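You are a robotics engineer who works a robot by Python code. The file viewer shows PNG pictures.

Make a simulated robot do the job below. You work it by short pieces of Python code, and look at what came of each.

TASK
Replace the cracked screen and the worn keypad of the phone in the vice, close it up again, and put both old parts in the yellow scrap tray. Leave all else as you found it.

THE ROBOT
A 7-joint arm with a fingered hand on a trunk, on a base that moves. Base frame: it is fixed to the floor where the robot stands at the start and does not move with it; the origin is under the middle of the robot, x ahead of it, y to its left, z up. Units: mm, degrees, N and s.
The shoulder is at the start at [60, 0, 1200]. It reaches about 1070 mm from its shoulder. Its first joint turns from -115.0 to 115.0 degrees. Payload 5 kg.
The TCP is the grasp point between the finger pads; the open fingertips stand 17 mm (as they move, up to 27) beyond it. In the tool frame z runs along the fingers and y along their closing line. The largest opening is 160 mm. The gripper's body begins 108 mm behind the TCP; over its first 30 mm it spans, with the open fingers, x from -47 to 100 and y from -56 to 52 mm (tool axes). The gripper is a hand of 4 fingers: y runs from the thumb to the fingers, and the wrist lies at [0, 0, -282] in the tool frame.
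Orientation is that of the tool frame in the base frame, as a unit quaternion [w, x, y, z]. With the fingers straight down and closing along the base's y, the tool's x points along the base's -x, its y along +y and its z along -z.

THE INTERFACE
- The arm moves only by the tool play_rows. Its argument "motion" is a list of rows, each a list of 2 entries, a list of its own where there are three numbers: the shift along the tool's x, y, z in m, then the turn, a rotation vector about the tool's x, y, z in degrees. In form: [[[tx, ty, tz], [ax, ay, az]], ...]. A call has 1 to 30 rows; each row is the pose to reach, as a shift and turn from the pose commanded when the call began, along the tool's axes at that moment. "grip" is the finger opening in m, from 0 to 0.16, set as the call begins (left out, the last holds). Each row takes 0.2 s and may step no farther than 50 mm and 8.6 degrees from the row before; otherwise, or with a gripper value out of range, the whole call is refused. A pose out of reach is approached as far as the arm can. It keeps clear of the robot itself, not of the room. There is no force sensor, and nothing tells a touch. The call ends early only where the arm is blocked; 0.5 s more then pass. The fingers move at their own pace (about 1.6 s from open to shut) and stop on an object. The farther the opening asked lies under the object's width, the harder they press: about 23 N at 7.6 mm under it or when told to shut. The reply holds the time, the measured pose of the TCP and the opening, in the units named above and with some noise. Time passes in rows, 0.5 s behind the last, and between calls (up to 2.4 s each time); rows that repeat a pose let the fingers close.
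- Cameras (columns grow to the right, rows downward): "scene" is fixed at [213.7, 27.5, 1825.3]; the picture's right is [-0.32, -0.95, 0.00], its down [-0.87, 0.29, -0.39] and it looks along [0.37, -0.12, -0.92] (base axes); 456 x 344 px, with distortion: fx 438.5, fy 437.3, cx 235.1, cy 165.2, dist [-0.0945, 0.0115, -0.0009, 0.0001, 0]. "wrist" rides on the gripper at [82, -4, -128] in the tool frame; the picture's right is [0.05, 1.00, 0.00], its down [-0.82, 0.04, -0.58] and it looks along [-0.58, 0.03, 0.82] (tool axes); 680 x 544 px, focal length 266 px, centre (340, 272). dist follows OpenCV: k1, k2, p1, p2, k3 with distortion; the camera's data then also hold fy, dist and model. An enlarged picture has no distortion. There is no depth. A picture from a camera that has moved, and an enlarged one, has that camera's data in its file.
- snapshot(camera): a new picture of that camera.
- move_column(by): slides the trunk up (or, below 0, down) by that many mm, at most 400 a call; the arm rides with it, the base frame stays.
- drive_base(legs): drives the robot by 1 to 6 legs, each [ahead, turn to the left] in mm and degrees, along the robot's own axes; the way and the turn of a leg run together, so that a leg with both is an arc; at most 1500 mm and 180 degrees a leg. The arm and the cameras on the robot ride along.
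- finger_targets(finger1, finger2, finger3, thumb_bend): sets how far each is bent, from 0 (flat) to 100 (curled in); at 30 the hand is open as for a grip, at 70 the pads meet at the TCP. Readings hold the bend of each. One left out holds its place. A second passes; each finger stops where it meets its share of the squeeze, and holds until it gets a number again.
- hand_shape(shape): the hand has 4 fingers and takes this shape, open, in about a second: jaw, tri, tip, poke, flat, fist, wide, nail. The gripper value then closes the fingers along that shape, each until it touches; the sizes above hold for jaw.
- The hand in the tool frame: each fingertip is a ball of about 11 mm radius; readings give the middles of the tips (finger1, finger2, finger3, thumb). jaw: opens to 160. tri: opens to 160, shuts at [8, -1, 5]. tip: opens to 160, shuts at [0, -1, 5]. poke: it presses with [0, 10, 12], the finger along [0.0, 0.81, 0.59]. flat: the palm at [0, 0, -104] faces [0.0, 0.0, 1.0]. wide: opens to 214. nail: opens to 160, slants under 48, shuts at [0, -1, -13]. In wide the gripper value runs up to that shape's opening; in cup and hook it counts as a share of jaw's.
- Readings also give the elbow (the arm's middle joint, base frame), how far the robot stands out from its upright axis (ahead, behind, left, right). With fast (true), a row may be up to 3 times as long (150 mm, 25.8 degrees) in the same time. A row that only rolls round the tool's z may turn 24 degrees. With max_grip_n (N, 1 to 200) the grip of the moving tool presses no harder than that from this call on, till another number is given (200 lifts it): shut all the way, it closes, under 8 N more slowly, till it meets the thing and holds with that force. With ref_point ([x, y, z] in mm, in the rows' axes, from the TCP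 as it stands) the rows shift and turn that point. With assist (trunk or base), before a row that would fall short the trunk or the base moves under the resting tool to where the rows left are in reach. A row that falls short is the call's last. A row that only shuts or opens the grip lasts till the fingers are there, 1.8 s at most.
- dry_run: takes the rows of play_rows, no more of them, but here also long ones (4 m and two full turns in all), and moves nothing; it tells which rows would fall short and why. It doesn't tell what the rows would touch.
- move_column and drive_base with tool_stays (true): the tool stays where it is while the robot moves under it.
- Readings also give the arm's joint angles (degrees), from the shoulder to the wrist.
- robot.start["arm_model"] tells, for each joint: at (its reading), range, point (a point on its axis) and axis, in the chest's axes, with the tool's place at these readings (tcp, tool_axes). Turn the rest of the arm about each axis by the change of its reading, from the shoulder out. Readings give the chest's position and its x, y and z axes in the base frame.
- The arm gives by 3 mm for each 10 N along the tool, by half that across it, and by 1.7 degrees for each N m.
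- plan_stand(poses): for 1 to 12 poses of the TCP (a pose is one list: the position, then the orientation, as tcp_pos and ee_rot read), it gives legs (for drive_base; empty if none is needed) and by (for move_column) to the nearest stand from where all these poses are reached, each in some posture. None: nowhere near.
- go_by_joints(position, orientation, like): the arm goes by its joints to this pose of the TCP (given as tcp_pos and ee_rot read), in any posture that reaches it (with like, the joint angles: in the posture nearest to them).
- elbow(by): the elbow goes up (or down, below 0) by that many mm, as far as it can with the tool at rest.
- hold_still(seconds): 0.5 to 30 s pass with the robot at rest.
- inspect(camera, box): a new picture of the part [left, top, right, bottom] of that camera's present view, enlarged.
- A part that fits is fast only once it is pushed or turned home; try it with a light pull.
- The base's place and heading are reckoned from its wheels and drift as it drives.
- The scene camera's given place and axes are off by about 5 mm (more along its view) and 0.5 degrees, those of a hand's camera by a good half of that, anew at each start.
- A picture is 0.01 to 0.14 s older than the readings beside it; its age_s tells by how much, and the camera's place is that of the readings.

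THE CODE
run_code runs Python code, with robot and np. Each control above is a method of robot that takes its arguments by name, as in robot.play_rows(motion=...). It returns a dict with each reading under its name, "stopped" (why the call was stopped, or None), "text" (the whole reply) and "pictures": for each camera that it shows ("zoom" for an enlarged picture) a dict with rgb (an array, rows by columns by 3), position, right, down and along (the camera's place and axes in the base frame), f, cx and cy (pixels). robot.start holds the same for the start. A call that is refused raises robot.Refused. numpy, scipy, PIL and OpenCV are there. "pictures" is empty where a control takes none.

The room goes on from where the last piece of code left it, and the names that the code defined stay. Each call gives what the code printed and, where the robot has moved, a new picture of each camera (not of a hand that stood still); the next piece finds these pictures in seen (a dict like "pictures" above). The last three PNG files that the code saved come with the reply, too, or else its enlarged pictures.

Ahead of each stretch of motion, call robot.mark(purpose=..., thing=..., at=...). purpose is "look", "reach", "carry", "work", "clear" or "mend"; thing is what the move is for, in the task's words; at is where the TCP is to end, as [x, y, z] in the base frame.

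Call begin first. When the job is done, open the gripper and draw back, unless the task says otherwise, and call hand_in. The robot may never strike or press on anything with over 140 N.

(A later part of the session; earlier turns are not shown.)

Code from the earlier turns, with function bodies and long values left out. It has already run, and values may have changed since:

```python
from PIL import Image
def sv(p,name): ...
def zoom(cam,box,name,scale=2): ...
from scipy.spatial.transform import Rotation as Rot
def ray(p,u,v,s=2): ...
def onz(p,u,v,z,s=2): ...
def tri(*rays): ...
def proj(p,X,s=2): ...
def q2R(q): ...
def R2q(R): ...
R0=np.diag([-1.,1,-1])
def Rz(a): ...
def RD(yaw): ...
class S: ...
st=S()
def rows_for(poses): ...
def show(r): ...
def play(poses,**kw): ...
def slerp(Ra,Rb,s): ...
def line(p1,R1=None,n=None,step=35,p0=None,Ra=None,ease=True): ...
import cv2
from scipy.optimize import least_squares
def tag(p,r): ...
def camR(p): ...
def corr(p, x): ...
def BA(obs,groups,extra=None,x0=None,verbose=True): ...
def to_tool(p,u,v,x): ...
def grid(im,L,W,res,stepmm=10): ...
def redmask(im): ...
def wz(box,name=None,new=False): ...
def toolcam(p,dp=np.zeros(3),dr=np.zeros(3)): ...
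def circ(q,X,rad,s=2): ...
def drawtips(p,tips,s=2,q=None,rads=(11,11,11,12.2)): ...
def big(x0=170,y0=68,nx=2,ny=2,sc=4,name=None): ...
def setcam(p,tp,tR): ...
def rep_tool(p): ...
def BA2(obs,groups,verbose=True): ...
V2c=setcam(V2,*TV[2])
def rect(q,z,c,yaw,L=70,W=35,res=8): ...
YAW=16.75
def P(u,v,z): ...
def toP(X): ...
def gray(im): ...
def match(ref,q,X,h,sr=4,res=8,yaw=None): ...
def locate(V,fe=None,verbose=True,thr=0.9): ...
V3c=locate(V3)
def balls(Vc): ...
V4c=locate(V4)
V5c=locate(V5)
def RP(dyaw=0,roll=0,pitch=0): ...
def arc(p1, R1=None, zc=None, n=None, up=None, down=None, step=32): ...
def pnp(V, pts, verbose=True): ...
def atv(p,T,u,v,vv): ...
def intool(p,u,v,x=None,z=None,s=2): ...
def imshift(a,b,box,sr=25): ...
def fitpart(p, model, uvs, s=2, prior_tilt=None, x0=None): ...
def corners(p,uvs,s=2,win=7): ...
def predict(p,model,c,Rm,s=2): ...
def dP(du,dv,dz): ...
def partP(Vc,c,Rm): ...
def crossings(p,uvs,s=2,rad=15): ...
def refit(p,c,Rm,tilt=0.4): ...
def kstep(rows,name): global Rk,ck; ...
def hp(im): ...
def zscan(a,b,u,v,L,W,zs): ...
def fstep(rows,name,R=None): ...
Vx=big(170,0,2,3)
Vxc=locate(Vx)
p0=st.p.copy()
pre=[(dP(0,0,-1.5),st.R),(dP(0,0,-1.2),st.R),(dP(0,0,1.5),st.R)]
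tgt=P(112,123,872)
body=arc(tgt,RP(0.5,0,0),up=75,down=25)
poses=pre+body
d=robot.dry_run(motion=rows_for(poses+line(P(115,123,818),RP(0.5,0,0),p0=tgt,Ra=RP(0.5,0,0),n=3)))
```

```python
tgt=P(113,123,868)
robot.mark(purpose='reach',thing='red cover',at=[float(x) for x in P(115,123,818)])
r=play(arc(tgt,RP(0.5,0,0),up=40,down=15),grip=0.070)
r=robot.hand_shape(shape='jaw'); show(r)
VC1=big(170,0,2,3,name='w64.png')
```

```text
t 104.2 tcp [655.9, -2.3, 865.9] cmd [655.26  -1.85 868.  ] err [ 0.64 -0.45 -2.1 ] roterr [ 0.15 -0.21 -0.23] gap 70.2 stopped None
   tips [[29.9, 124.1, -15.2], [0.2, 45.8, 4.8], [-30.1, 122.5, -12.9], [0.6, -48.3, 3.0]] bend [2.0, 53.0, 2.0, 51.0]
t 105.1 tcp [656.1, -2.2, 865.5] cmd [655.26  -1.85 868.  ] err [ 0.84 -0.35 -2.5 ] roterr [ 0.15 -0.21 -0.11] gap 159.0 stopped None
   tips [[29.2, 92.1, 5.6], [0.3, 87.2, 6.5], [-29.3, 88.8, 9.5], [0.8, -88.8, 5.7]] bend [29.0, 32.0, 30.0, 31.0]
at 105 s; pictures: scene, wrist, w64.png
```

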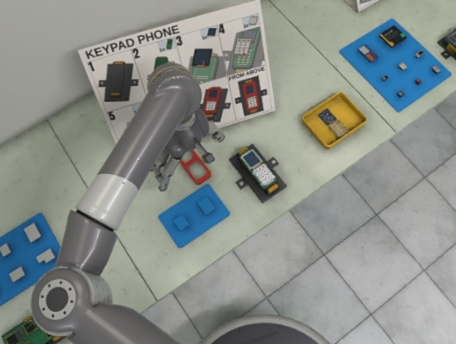

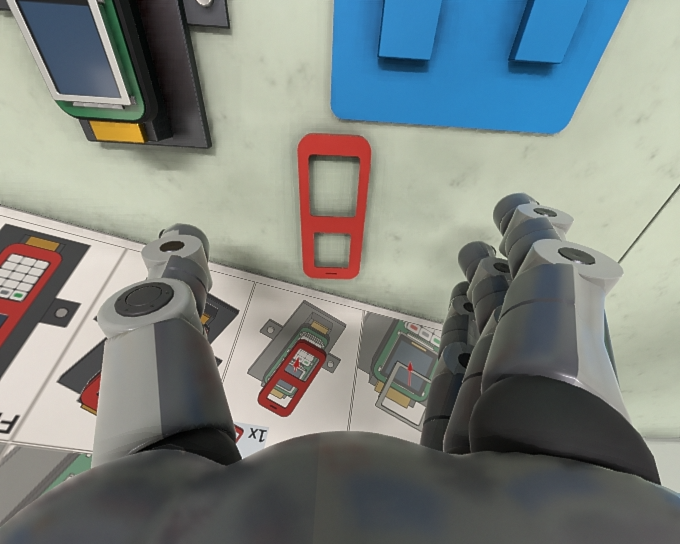

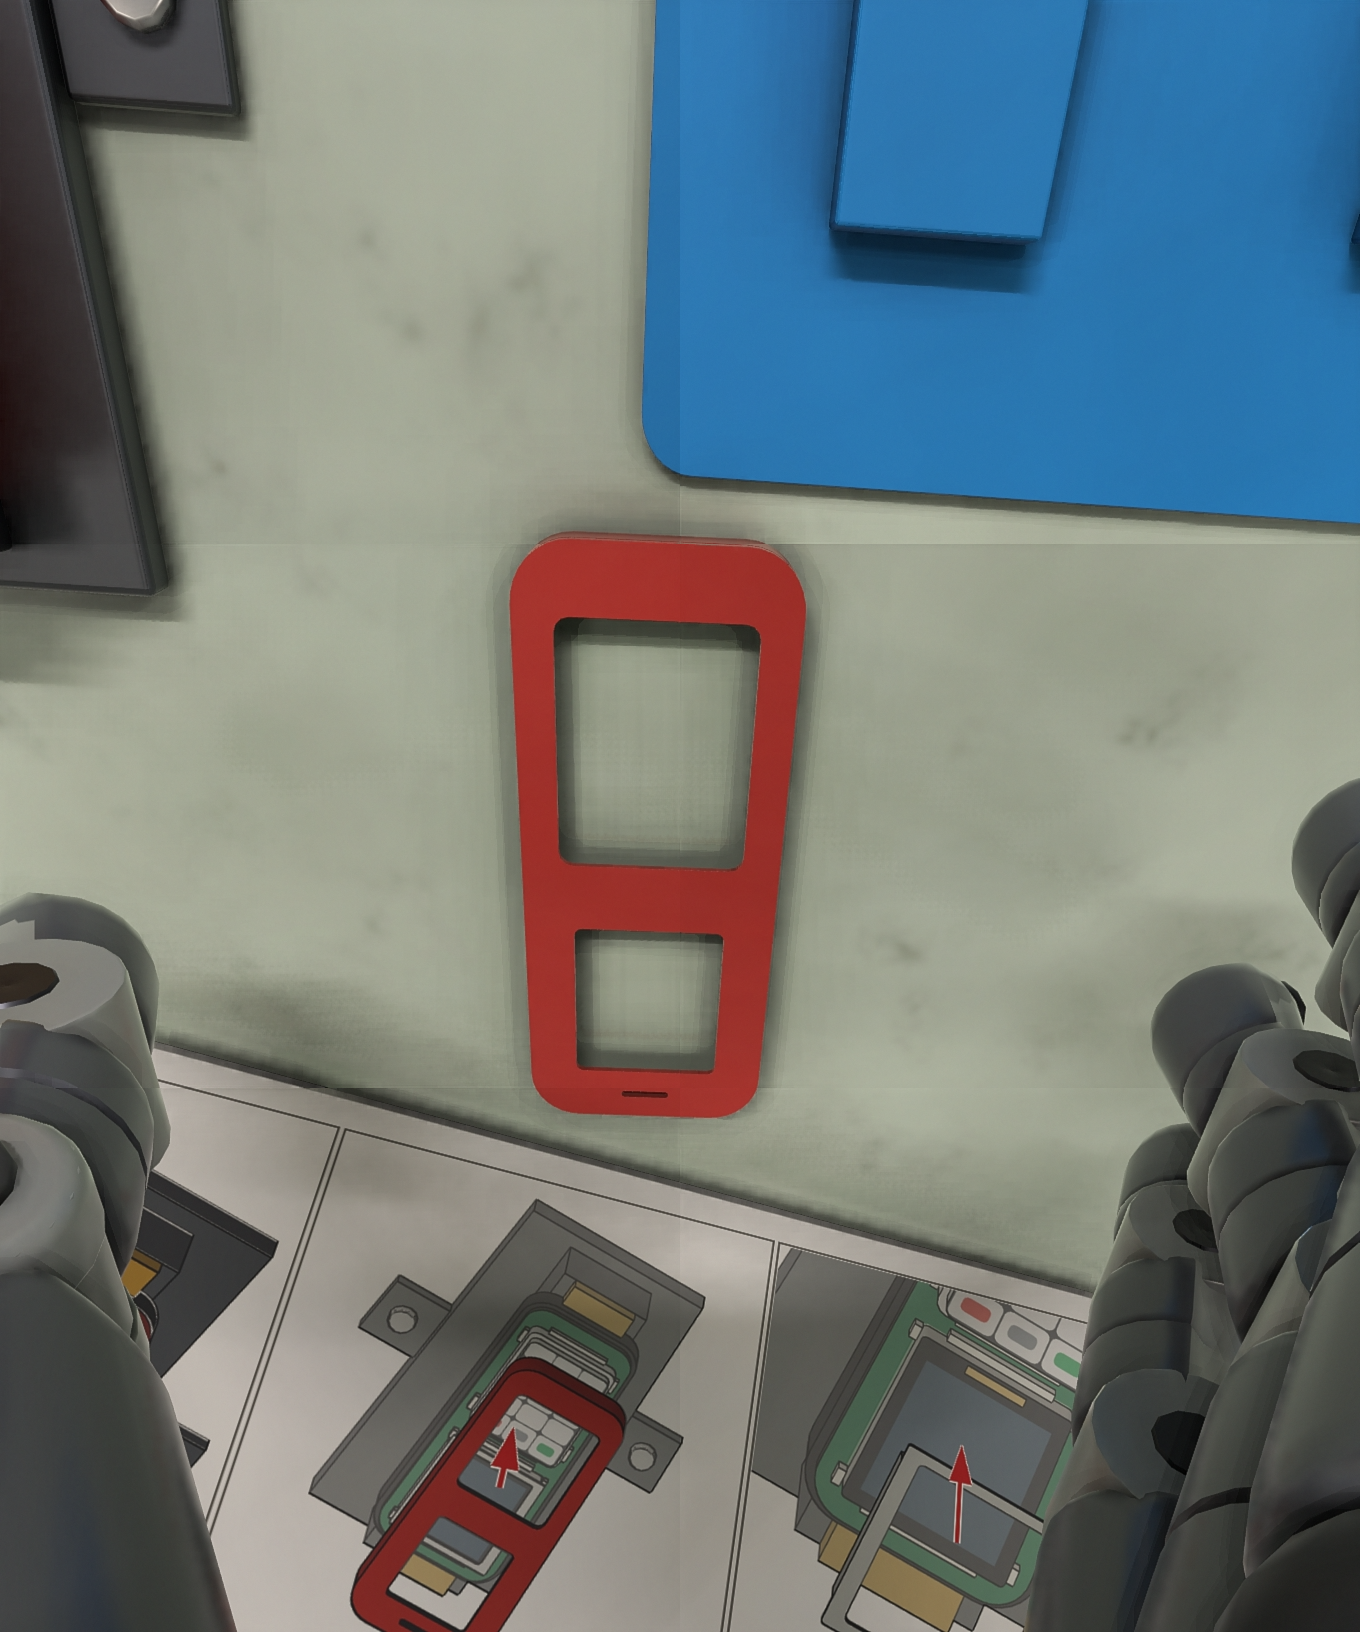

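```python
for V in [V2c,V3c,V4c,V5c]: print(toP(V['tp']), V['rgb'].shape)
```

```text
[  0.42   2.6  869.68] (1088, 1360, 3)
[ -0.39   2.17 835.66] (1088, 1360, 3)
[ -0.46   1.31 830.13] (1088, 1360, 3)
[ -0.75   1.02 829.2 ] (1088, 1360, 3)
at 105 s; pictures: none, as the robot has not moved
```

```python
ZC=840.8
ims=[grid(rect(V,ZC,P(0,0,ZC),YAW,62,30,8),62,30,8) for V in (V2c,V3c,V4c)]
Image.fromarray(np.hstack(ims)).save('rectc.png')
def redness(im):
    f=im.astype(np.float32); return (f[...,0]-0.5*(f[...,1]+f[...,2]))
def edge1(im,L,W,res,axis,pos,span,sgn,w=1.5):
    a=redness(im)
    if axis=='u':  # edge at u=pos, spanning v
        j0,j1=sorted([int((W-s)*res) for s in span]); prof=a[:,j0:j1].mean(1); x=L-(np.arange(len(prof))+.5)/res
    else:
        i0,i1=sorted([int((L-s)*res) for s in span]); prof=a[i0:i1].mean(0); x=W-(np.arange(len(prof))+.5)/res
    g=-np.gradient(prof)*sgn; m=np.abs(x-pos)<w; g=np.clip(g[m],0,None)**2
    return (g*x[m]).sum()/g.sum()
for V in (V2c,V3c,V4c):
    im=rect(V,ZC,P(0,0,ZC),YAW,62,30,8); E=lambda *a: round(float(edge1(im,62,30,8,*a)),2)
    print('far',E('u',56,(-10,10),-1),'sw',E('u',44.4,(-10,10),1),E('u',11.6,(-10,10),-1),'kw',E('u',-1.6,(-10,10),1),E('u',-44.5,(-10,10),-1),'near',E('u',-56,(-10,10),1))
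    print(' outer v far',E('v',24,(28,42),-1),E('v',-24,(28,42),1),'near',E('v',24,(-42,-28),-1),E('v',-24,(-42,-28),1),'sw',E('v',14.4,(18,40),1),E('v',-14.4,(18,40),-1),'kw',E('v',17,(-40,-8),1),E('v',-17,(-40,-8),-1))
```

```text
far 56.12 sw 43.96 11.46 kw -1.54 -44.65 near -57.19
 outer v far 24.01 -24.05 near 24.03 -24.01 sw 14.38 -14.48 kw 17.07 -17.07
far 56.07 sw 44.05 11.58 kw -1.39 -44.56 near -56.94
 outer v far 24.0 -24.08 near 24.04 -24.05 sw 14.38 -14.52 kw 17.08 -17.06
far 55.93 sw 44.15 11.62 kw -1.34 -44.52 near -56.77
 outer v far 23.95 -24.13 near 24.03 -24.07 sw 14.34 -14.57 kw 17.06 -17.09
at 105 s; pictures: rectc.png
```

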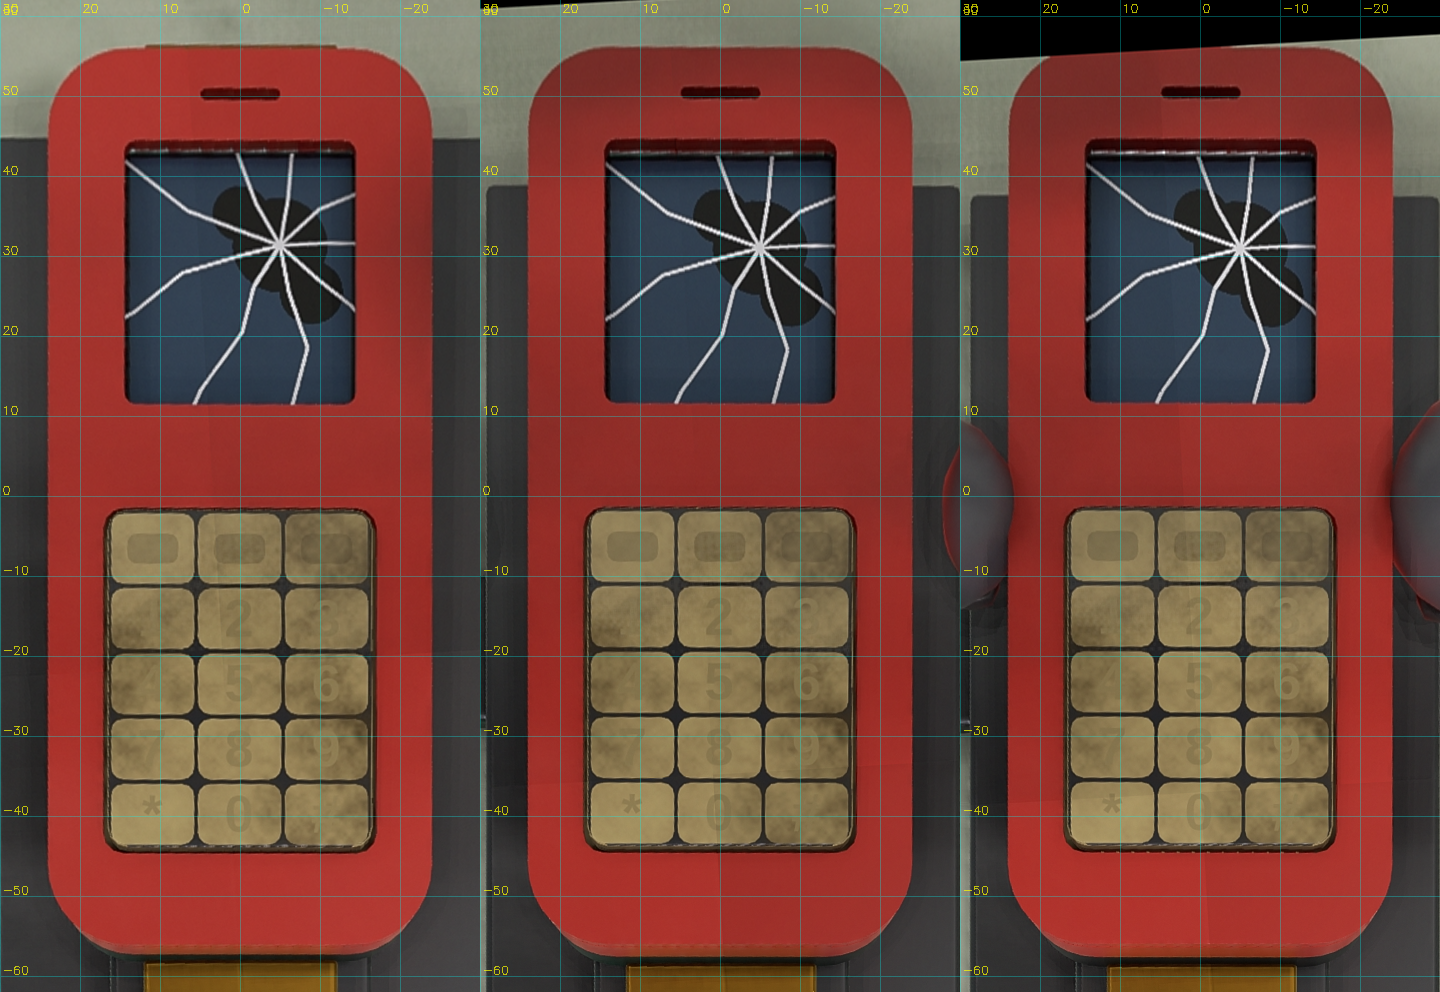

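```python
from scipy.ndimage import map_coordinates, gaussian_filter
CE=[] # (point, outward normal (red->not red), weight)
def addE(p0,p1,nrm,n,w=1):
    for s in np.linspace(0,1,n): CE.append((np.array([*(np.array(p0)*(1-s)+np.array(p1)*s),0.]),np.array([*nrm,0.]),w))
addE((56.1,-11),(56.1,11),(1,0),6); addE((11.55,-11),(11.55,11),(1,0),6); addE((-44.6,-12),(-44.6,12),(1,0),8)
addE((44.2,-11),(44.2,11),(-1,0),4,0.3); addE((-1.45,-12),(-1.45,12),(-1,0),4,0.3)
for s in(1,-1):
    addE((-44,24.04*s),(44,24.04*s),(0,s),16); addE((-40,17.07*s),(-6,17.07*s),(0,-s),8); addE((15,14.43*s),(41,14.43*s),(0,-s),6)
CEp=np.array([e[0] for e in CE]); CEn=np.array([e[1] for e in CE]); CEw=np.array([e[2] for e in CE])
def fitcover(V,x0,name=None,srs=(4,2,1,0.7),verbose=True):
    q=setcam(V,np.zeros(3),np.eye(3)); a=gaussian_filter(redness(V['rgb']),0.8); x=np.array(x0,float)
    pose=lambda x:(x[:3],R0.T@Rot.from_euler('xyz',x[3:],degrees=True).as_matrix())
    for sr in srs:
        c,Rm=pose(x); ts=np.arange(-sr,sr+1e-6,0.05); obs=[]
        for k in range(len(CE)):
            uv=proj(q,(CEp[k]+ts[:,None]*CEn[k])@Rm.T+c,1)
            if uv.min()<3 or uv[:,0].max()>a.shape[1]-3 or uv[:,1].max()>a.shape[0]-3: continue
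            pr=map_coordinates(a,[uv[:,1]-.5,uv[:,0]-.5],order=1); g=-np.gradient(pr); i=g.argmax()
            if pr[:i+1].max()-pr[i:].min()<35 or i<1 or i>len(ts)-2: continue
            lo,hi=max(0,i-6),min(len(ts),i+7); w=np.clip(g[lo:hi]-0.3*g[i],0,None); o=(uv[lo:hi]*w[:,None]).sum(0)/w.sum()
            tg=np.cross(CEn[k],[0,0,1]); t2=proj(q,(CEp[k]+tg)@Rm.T+c,1)-proj(q,CEp[k]@Rm.T+c,1); n2=np.array([-t2[1],t2[0]])/np.linalg.norm(t2)
            obs.append((k,o,n2))
        ks=[o[0] for o in obs]; O=np.array([o[1] for o in obs]); N=np.array([o[2] for o in obs])
        def res(x):
            c,Rm=pose(x); return ((proj(q,CEp[ks]@Rm.T+c,1)-O)*N).sum(1)*CEw[ks]
        s=least_squares(res,x,loss='cauchy',f_scale=0.8 if sr<2 else 3); x=s.x
    if verbose: print('cover(tool)',x[:3],'rpy',x[3:],'n',len(ks),'med',np.median(np.abs(s.fun)).round(2),'sd',(0.5*np.sqrt(np.diag(np.linalg.inv(s.jac.T@s.jac)))))
    c,Rm=pose(x)
    if name:
        im=V['rgb'].copy()
        for uv in proj(q,CEp@Rm.T+c,1): cv2.circle(im,(int(uv[0]),int(uv[1])),2,(0,255,0),-1)
        Image.fromarray(im).save(name)
    return c,Rm,x
def guess(V,X,Rw):
    c=V['tR'].T@(X-V['tp']); Rm=V['tR'].T@Rw; return np.r_[c,Rot.from_matrix(R0@Rm).as_euler('xyz',degrees=True)]
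for V in (V2c,V3c,V4c,V5c):
    c,Rm,x=fitcover(V,guess(V,P(0,0,ZC),Rz(YAW))); partP(V,c,Rm)
VC1c=setcam(VC1,*rep_tool(VC1))
c,Rm,x=fitcover(VC1,guess(VC1c,P(115,123,808.5),Rz(YAW+.5)),name='w64f.png'); partP(VC1c,c,Rm); print(toP(VC1c['tp']),toP(st.p))
```

```text
cover(tool) [ 0.46 -2.65 28.93] rpy [ 0.07 -0.07 -0.19] n 88 med 0.06 sd [0.03 0.02 0.07 0.29 0.07 0.02]
part at [ -0.04  -0.02 840.75] rpy [ 0.12 -0.07 -0.04]
cover(tool) [-0.39 -2.19 -5.16] rpy [-0.01 -0.03 -0.2 ] n 88 med 0.11 sd [0.03 0.02 0.05 0.21 0.05 0.02]
part at [  0.01  -0.03 840.82] rpy [ 0.09  0.03 -0.05]
cover(tool) [ -0.5   -1.37 -10.71] rpy [ 0.12  0.01 -0.19] n 82 med 0.13 sd [0.03 0.02 0.05 0.24 0.08 0.02]
part at [  0.04  -0.07 840.83] rpy [ 0.18 -0.02 -0.07]
cover(tool) [ -0.76  -1.06 -11.79] rpy [-0.05 -0.03 -0.19] n 78 med 0.1 sd [0.03 0.02 0.05 0.23 0.07 0.02]
part at [  0.02  -0.07 840.99] rpy [ 0.1  -0.02 -0.04]
Traceback (most recent call last):
  File "code102", line 39, in <module>
    c,Rm,x=fitcover(VC1,guess(VC1c,P(115,123,808.5),Rz(YAW+.5)),name='w64f.png'); partP(VC1c,c,Rm); print(toP(VC1c['tp']),toP(st.p))
           ~~~~~~~~^^^^^^^^^^^^^^^^^^^^^^^^^^^^^^^^^^^^^^^^^^^^^^^^^^^^^^^^^^^^^
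  File "code102", line 26, in fitcover
    s=least_squares(res,x,loss='cauchy',f_scale=0.8 if sr<2 else 3); x=s.x
  File "code102", line 25, in res
    c,Rm=pose(x); return ((proj(q,CEp[ks]@Rm.T+c,1)-O)*N).sum(1)*CEw[ks]
                           ~~~~~~~~~~~~~~~~~~~~~~~~^~
ValueError: operands could not be broadcast together with shapes (0,2) (0,)
at 105 s; pictures: none, as the robot has not moved
```

```python
print(toP(VC1c['tp']),toP(st.p)); g0=guess(VC1c,P(115,123,808.5),Rz(YAW+.5)); print(g0)
print(VC1['f'],VC1['cx'],VC1['cy'],V2c['f'],V2c['cx'],V2c['cy'], VC1['right'],VC1['along'],V2c['along'])
print([toP(onz(VC1c,u,v,808.5,1)) for u,v in [(657,620),(645,1115),(510,620),(805,620)]])
```

```text
[114.82 122.57 865.25] [113. 123. 868.]
[-0.09  0.31 56.75 -0.12  0.1   0.21]
1065.2 680.0 1088.0 1065.2 680.0 816.0 [-0.34  0.94  0.  ] [ 0.54  0.2  -0.82] [ 0.54  0.2  -0.82]
[array([ 71.31, 117.09, 808.5 ]), array([171.49, 119.33, 808.5 ]), array([ 72.75,  93.31, 808.5 ]), array([ 69.87, 141.05, 808.5 ])]
at 105 s; pictures: none, as the robot has not moved
```

```python
c,Rm,x=fitcover(VC1,guess(VC1c,P(115.7,118,808.5),Rz(YAW+1.3)),name='w64f.png'); partP(VC1c,c,Rm)
# also relative to the commanded orientation
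Vq=setcam(VC1,VC1c['tp'],st.R); partP(Vq,c,Rm); print(toP(VC1['meas']))
```

```text
cover(tool) [-1.23 -4.6  57.45] rpy [0.16 0.15 0.82] n 88 med 0.16 sd [0.04 0.02 0.1  0.37 0.09 0.03]
part at [116.16 118.1  807.79] rpy [0.28 0.05 1.11]
part at [116.08 117.98 807.8 ] rpy [0.16 0.15 1.32]
[113.49 122.39 865.9 ]
at 105 s; pictures: w64f.png
```

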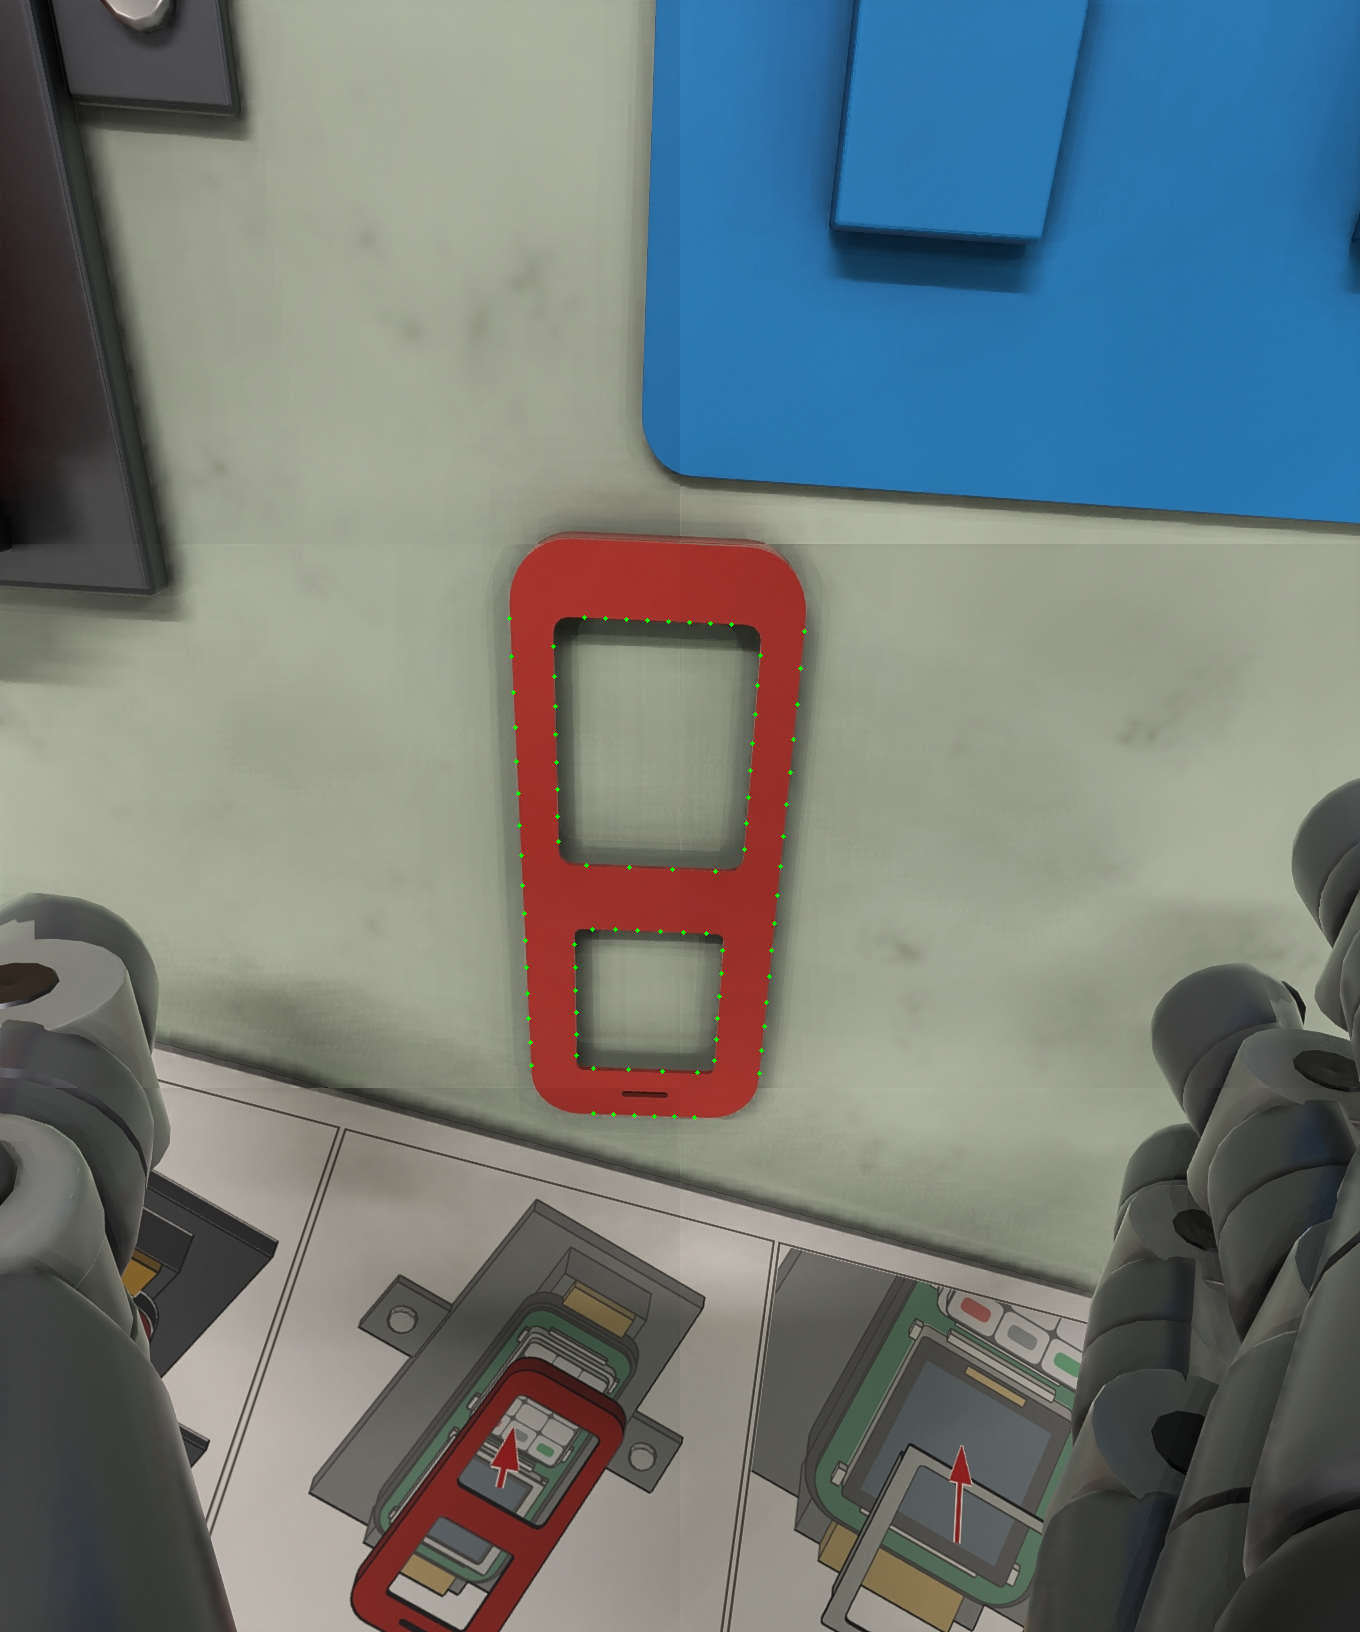

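```python
tgt=dP(1.2,-4.6+1.0,-57.45+9.5+6)
print(toP(tgt))
robot.mark(purpose='reach',thing='red cover',at=[float(x) for x in tgt-[0,0,6]])
r=play(line(tgt,RP(1.3,0,0),n=7),grip=0.060)
VC2=big(170,0,2,3,name='w65.png')
c,Rm,x=fitcover(VC2,[0,-1,15.5,0,0,0]); 
print(VC2['tips'])
```

```text
[114.2  119.4  826.05]
t 107.0 tcp [658.5, -5.8, 823.4] cmd [657.44  -4.95 826.05] err [ 1.06 -0.85 -2.65] roterr [0.1  0.13 0.01] gap 63.9 stopped None
   tips [[30.5, 40.5, 7.1], [0.5, 41.5, 6.4], [-30.0, 40.8, 6.5], [0.5, -46.4, 4.0]] bend [55.0, 55.0, 55.0, 53.0]
cover(tool) [-1.16  1.1  16.31] rpy [ 0.24 -0.09 -0.25] n 81 med 0.13 sd [0.03 0.02 0.07 0.26 0.06 0.02]
[[30.5, 40.5, 7.1], [0.5, 41.5, 6.4], [-30.0, 40.8, 6.5], [0.5, -46.4, 4.0]]
at 107 s; pictures: scene, wrist, w65.png
```

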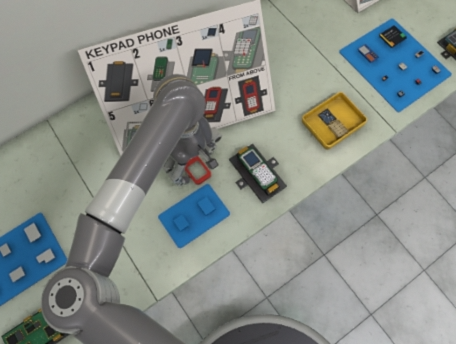

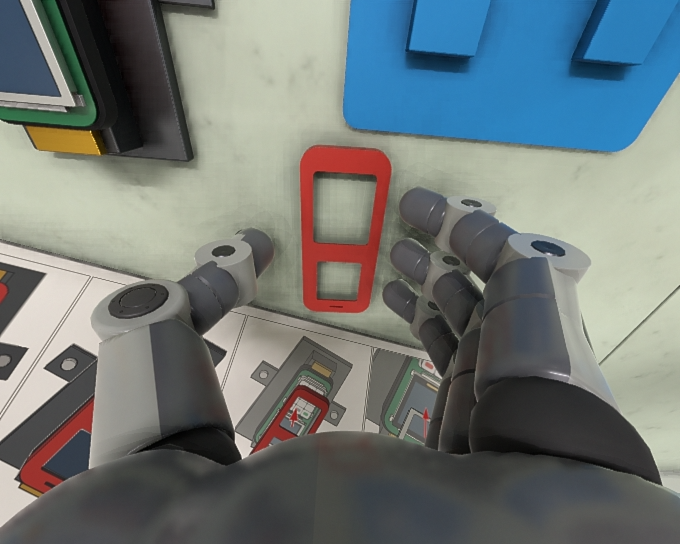

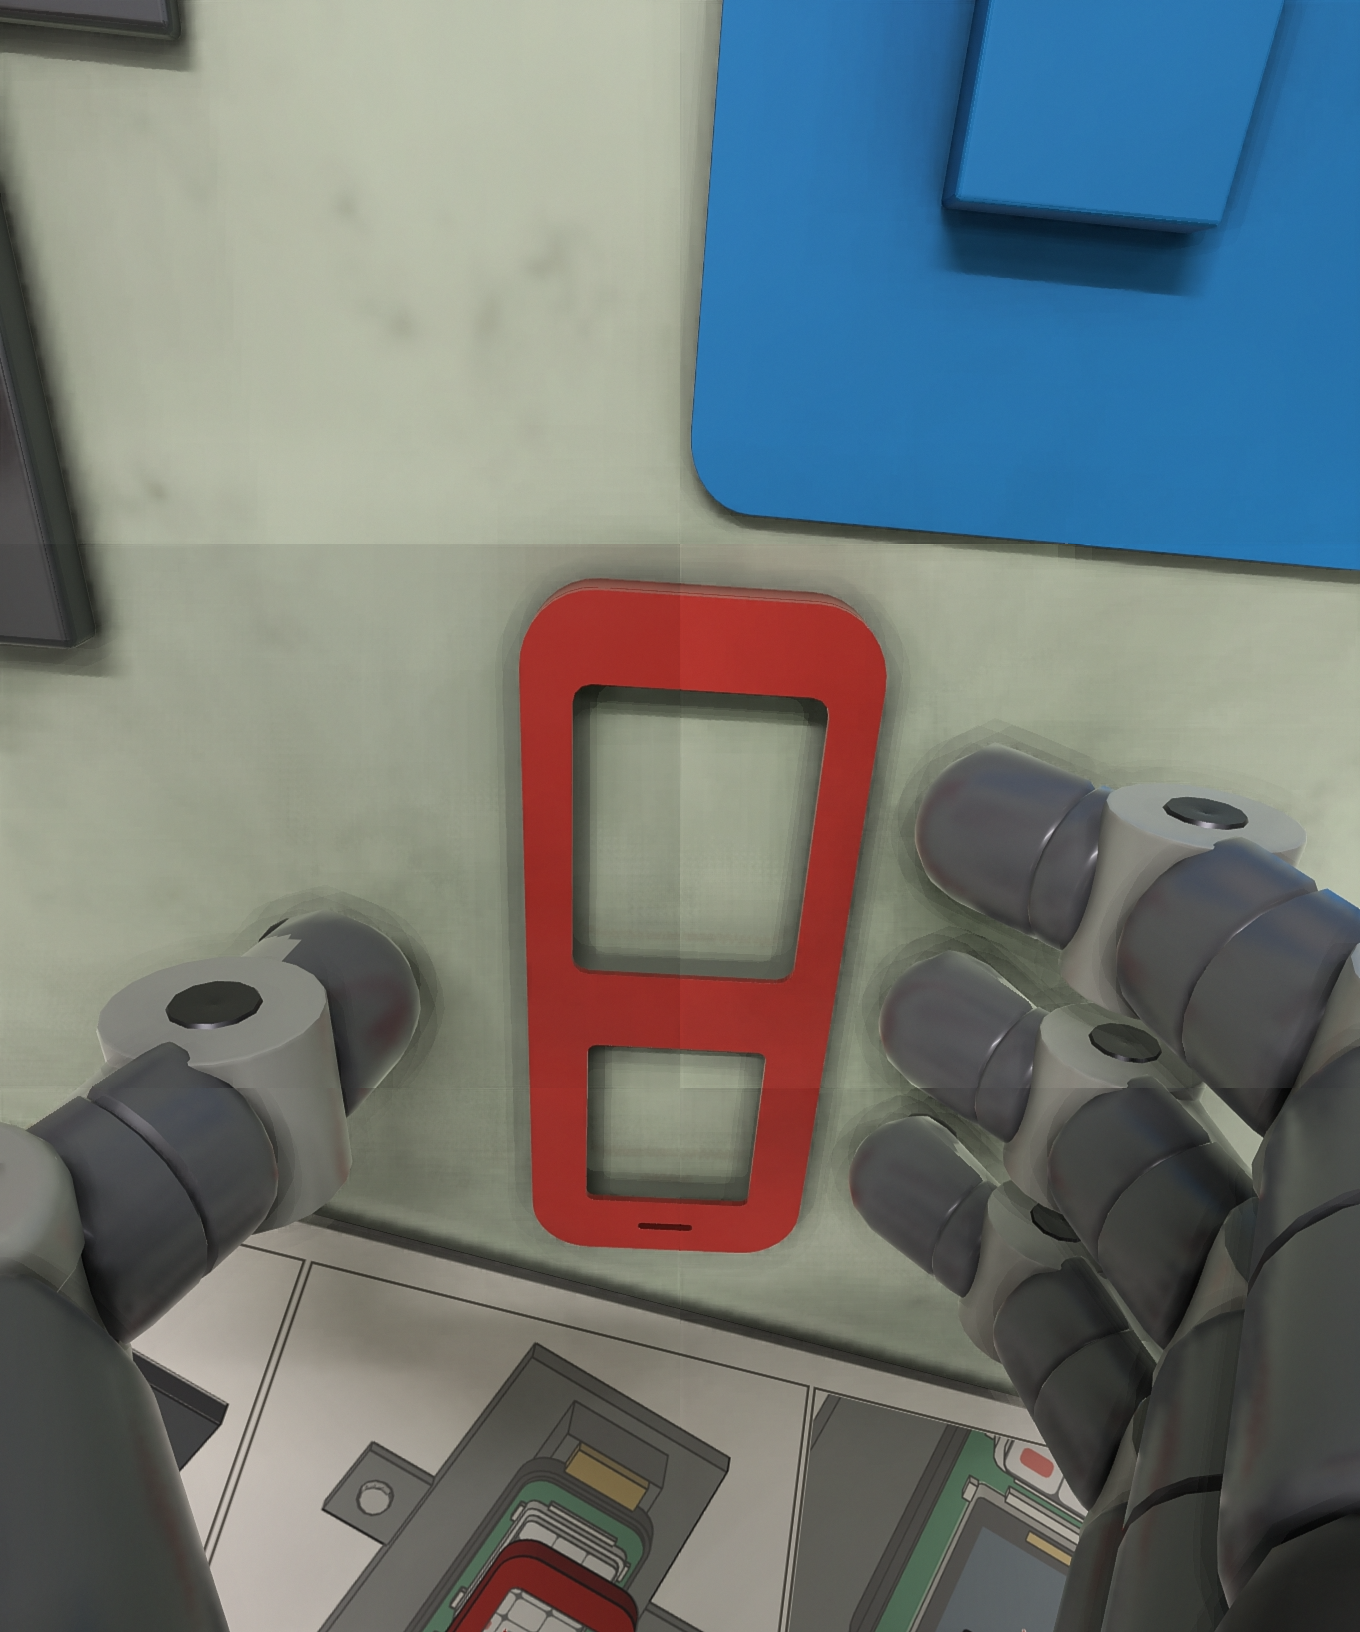

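```python
tgt=dP(1.0,2.6,-7.3)
robot.mark(purpose='reach',thing='red cover',at=[float(x) for x in tgt])
r=play(line(tgt,RP(1.1,1.0,0),n=3))
VC3=big(170,0,2,3); c,Rm,x=fitcover(VC3,[0,-1.5,9,-1,0,0])
```

```text
t 108.1 tcp [658.9, -2.9, 818.0] cmd [657.65  -2.18 818.75] err [ 1.25 -0.72 -0.75] roterr [-0.4  -0.11  0.21] gap 60.8 stopped None
   tips [[29.7, 41.1, 5.8], [-0.3, 39.9, 6.7], [-29.6, 39.1, 5.9], [-0.1, -44.2, 3.7]] bend [55.0, 55.0, 55.0, 55.0]
cover(tool) [ 0.84 -1.94 10.73] rpy [-0.35 -0.13 -0.11] n 81 med 0.15 sd [0.03 0.02 0.06 0.26 0.06 0.02]
at 108 s; pictures: scene, wrist, 523_zoom.png, 524_zoom.png, 525_zoom.png
```

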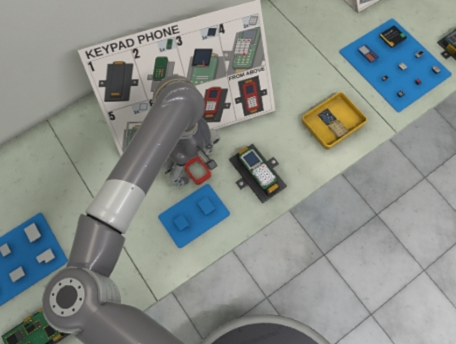

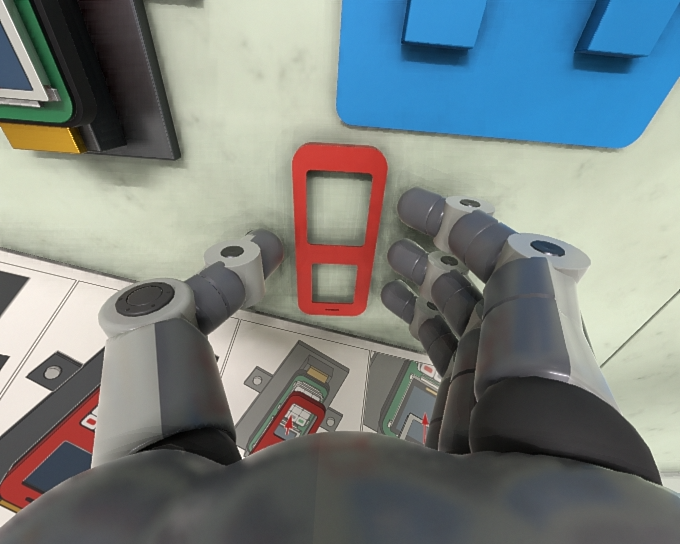

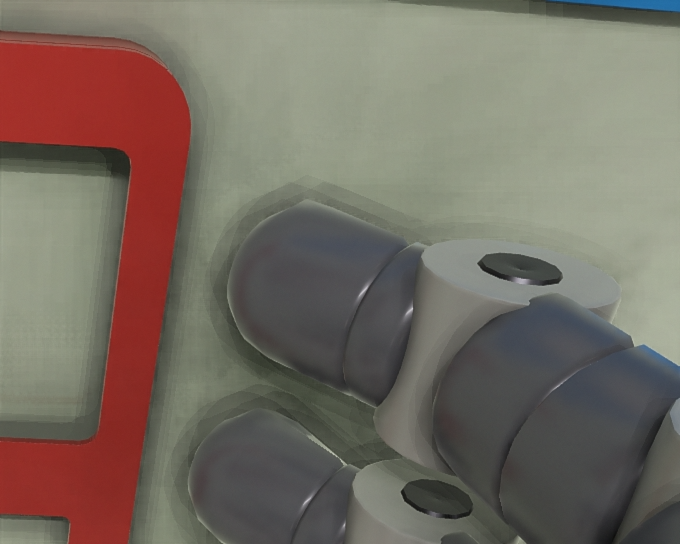

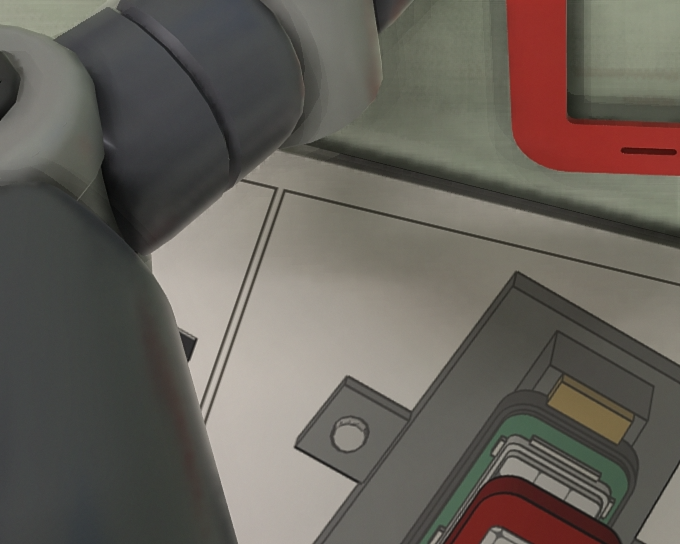

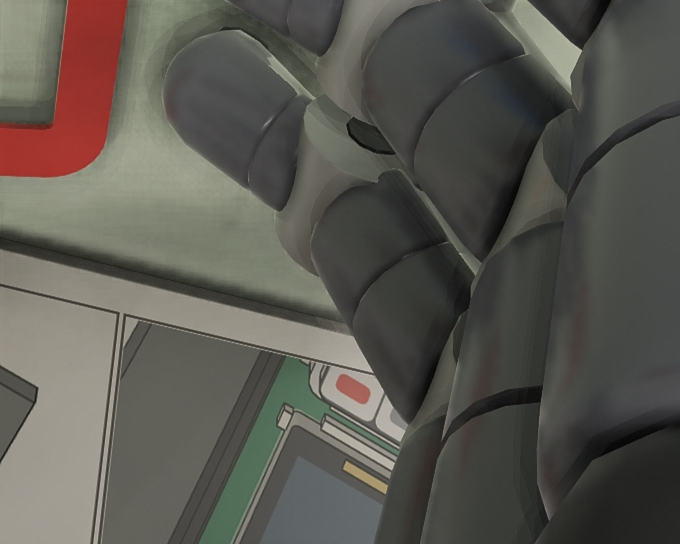

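```python
robot.mark(purpose='reach',thing='red cover',at=[float(x) for x in st.p])
r=play([(st.p.copy(),RP(1.1,0.6,0))]*3,grip=0.034,max_grip_n=10)
VC4=big(170,0,2,3,name='w66.png'); c,Rm,x=fitcover(VC4,x)
```

```text
t 109.2 tcp [659.0, -3.3, 817.9] cmd [657.65  -2.18 818.75] err [ 1.35 -1.12 -0.85] roterr [-0.14 -0.    0.21] gap 43.6 stopped None
   tips [[30.2, 28.7, 6.4], [-0.2, 29.2, 5.7], [-30.4, 29.5, 5.1], [1.0, -35.8, 4.4]] bend [61.0, 61.0, 61.0, 58.0]
cover(tool) [ 0.73 -3.47 10.61] rpy [-0.13 -0.12 -0.09] n 73 med 0.17 sd [0.03 0.02 0.07 0.25 0.06 0.03]
at 109 s; pictures: scene, wrist, w66.png
```

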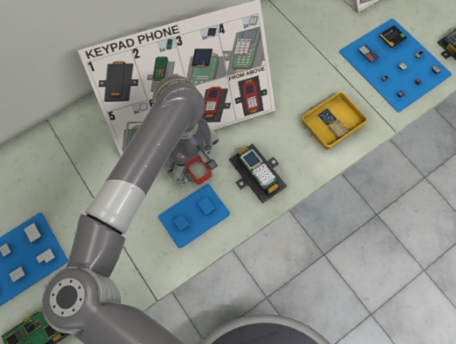

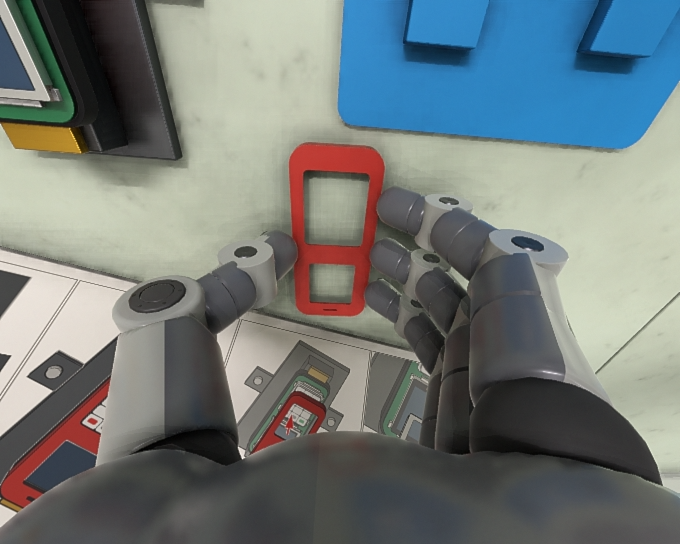

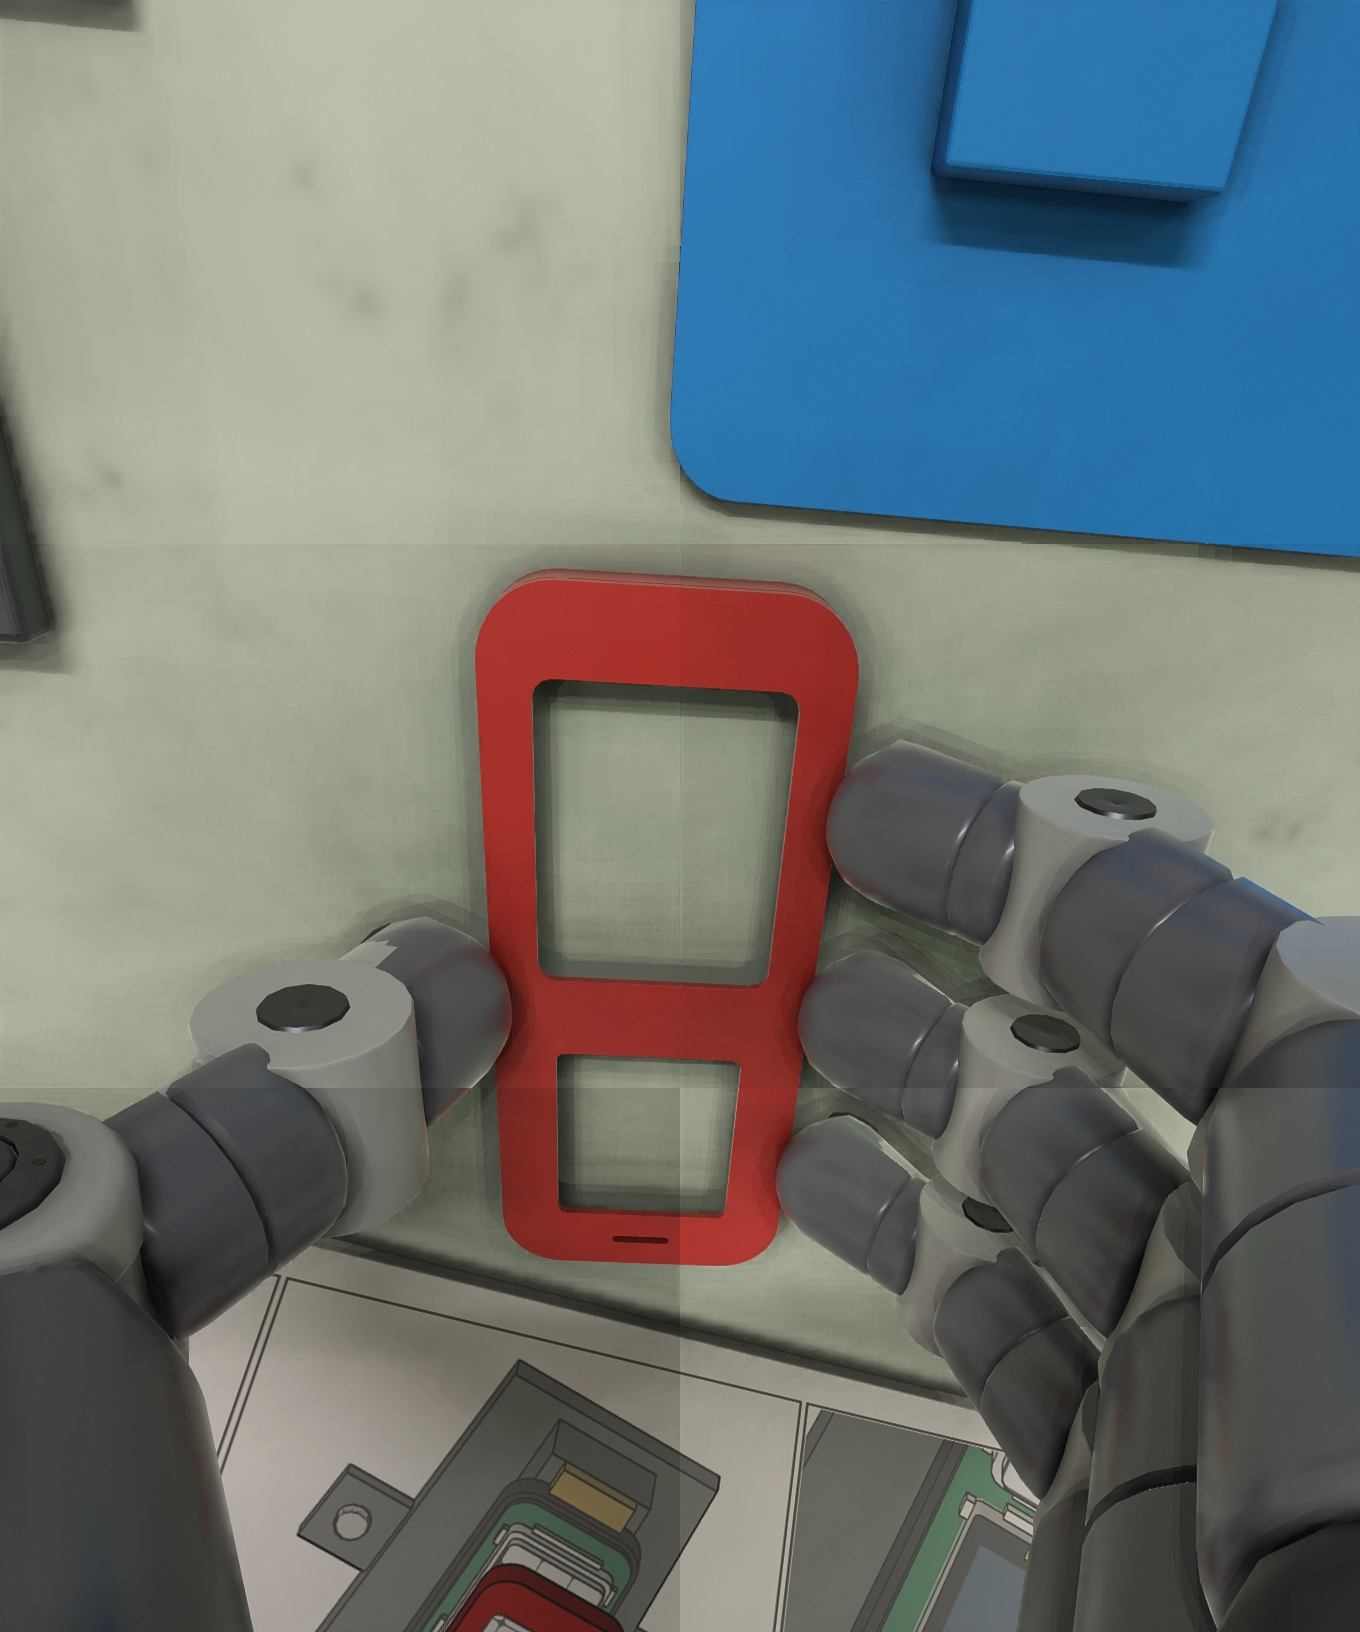

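```python
x_prev=x.copy()
robot.mark(purpose='carry',thing='red cover',at=[float(x) for x in P(0,3,851)])
r=play([(dP(0,0,3),st.R),(dP(0,0,7),st.R),(dP(0,0,10),st.R)])
VC5=big(170,0,2,3,name='w67.png'); c,Rm,x=fitcover(VC5,x)
```

```text
t 110.3 tcp [658.3, -1.5, 826.6] cmd [657.65  -2.18 828.75] err [ 0.65  0.68 -2.15] roterr [-0.02  0.02  0.21] gap 35.6 stopped None
   tips [[30.2, 27.1, 6.7], [0.4, 26.3, 5.8], [-29.8, 26.9, 5.7], [-0.6, -29.5, 3.2]] bend [62.0, 62.0, 62.0, 61.0]
cover(tool) [ 0.35 -4.4  18.84] rpy [-0.5  -0.03 -0.44] n 67 med 0.16 sd [0.04 0.02 0.08 0.29 0.07 0.03]
at 110 s; pictures: scene, wrist, w67.png
```

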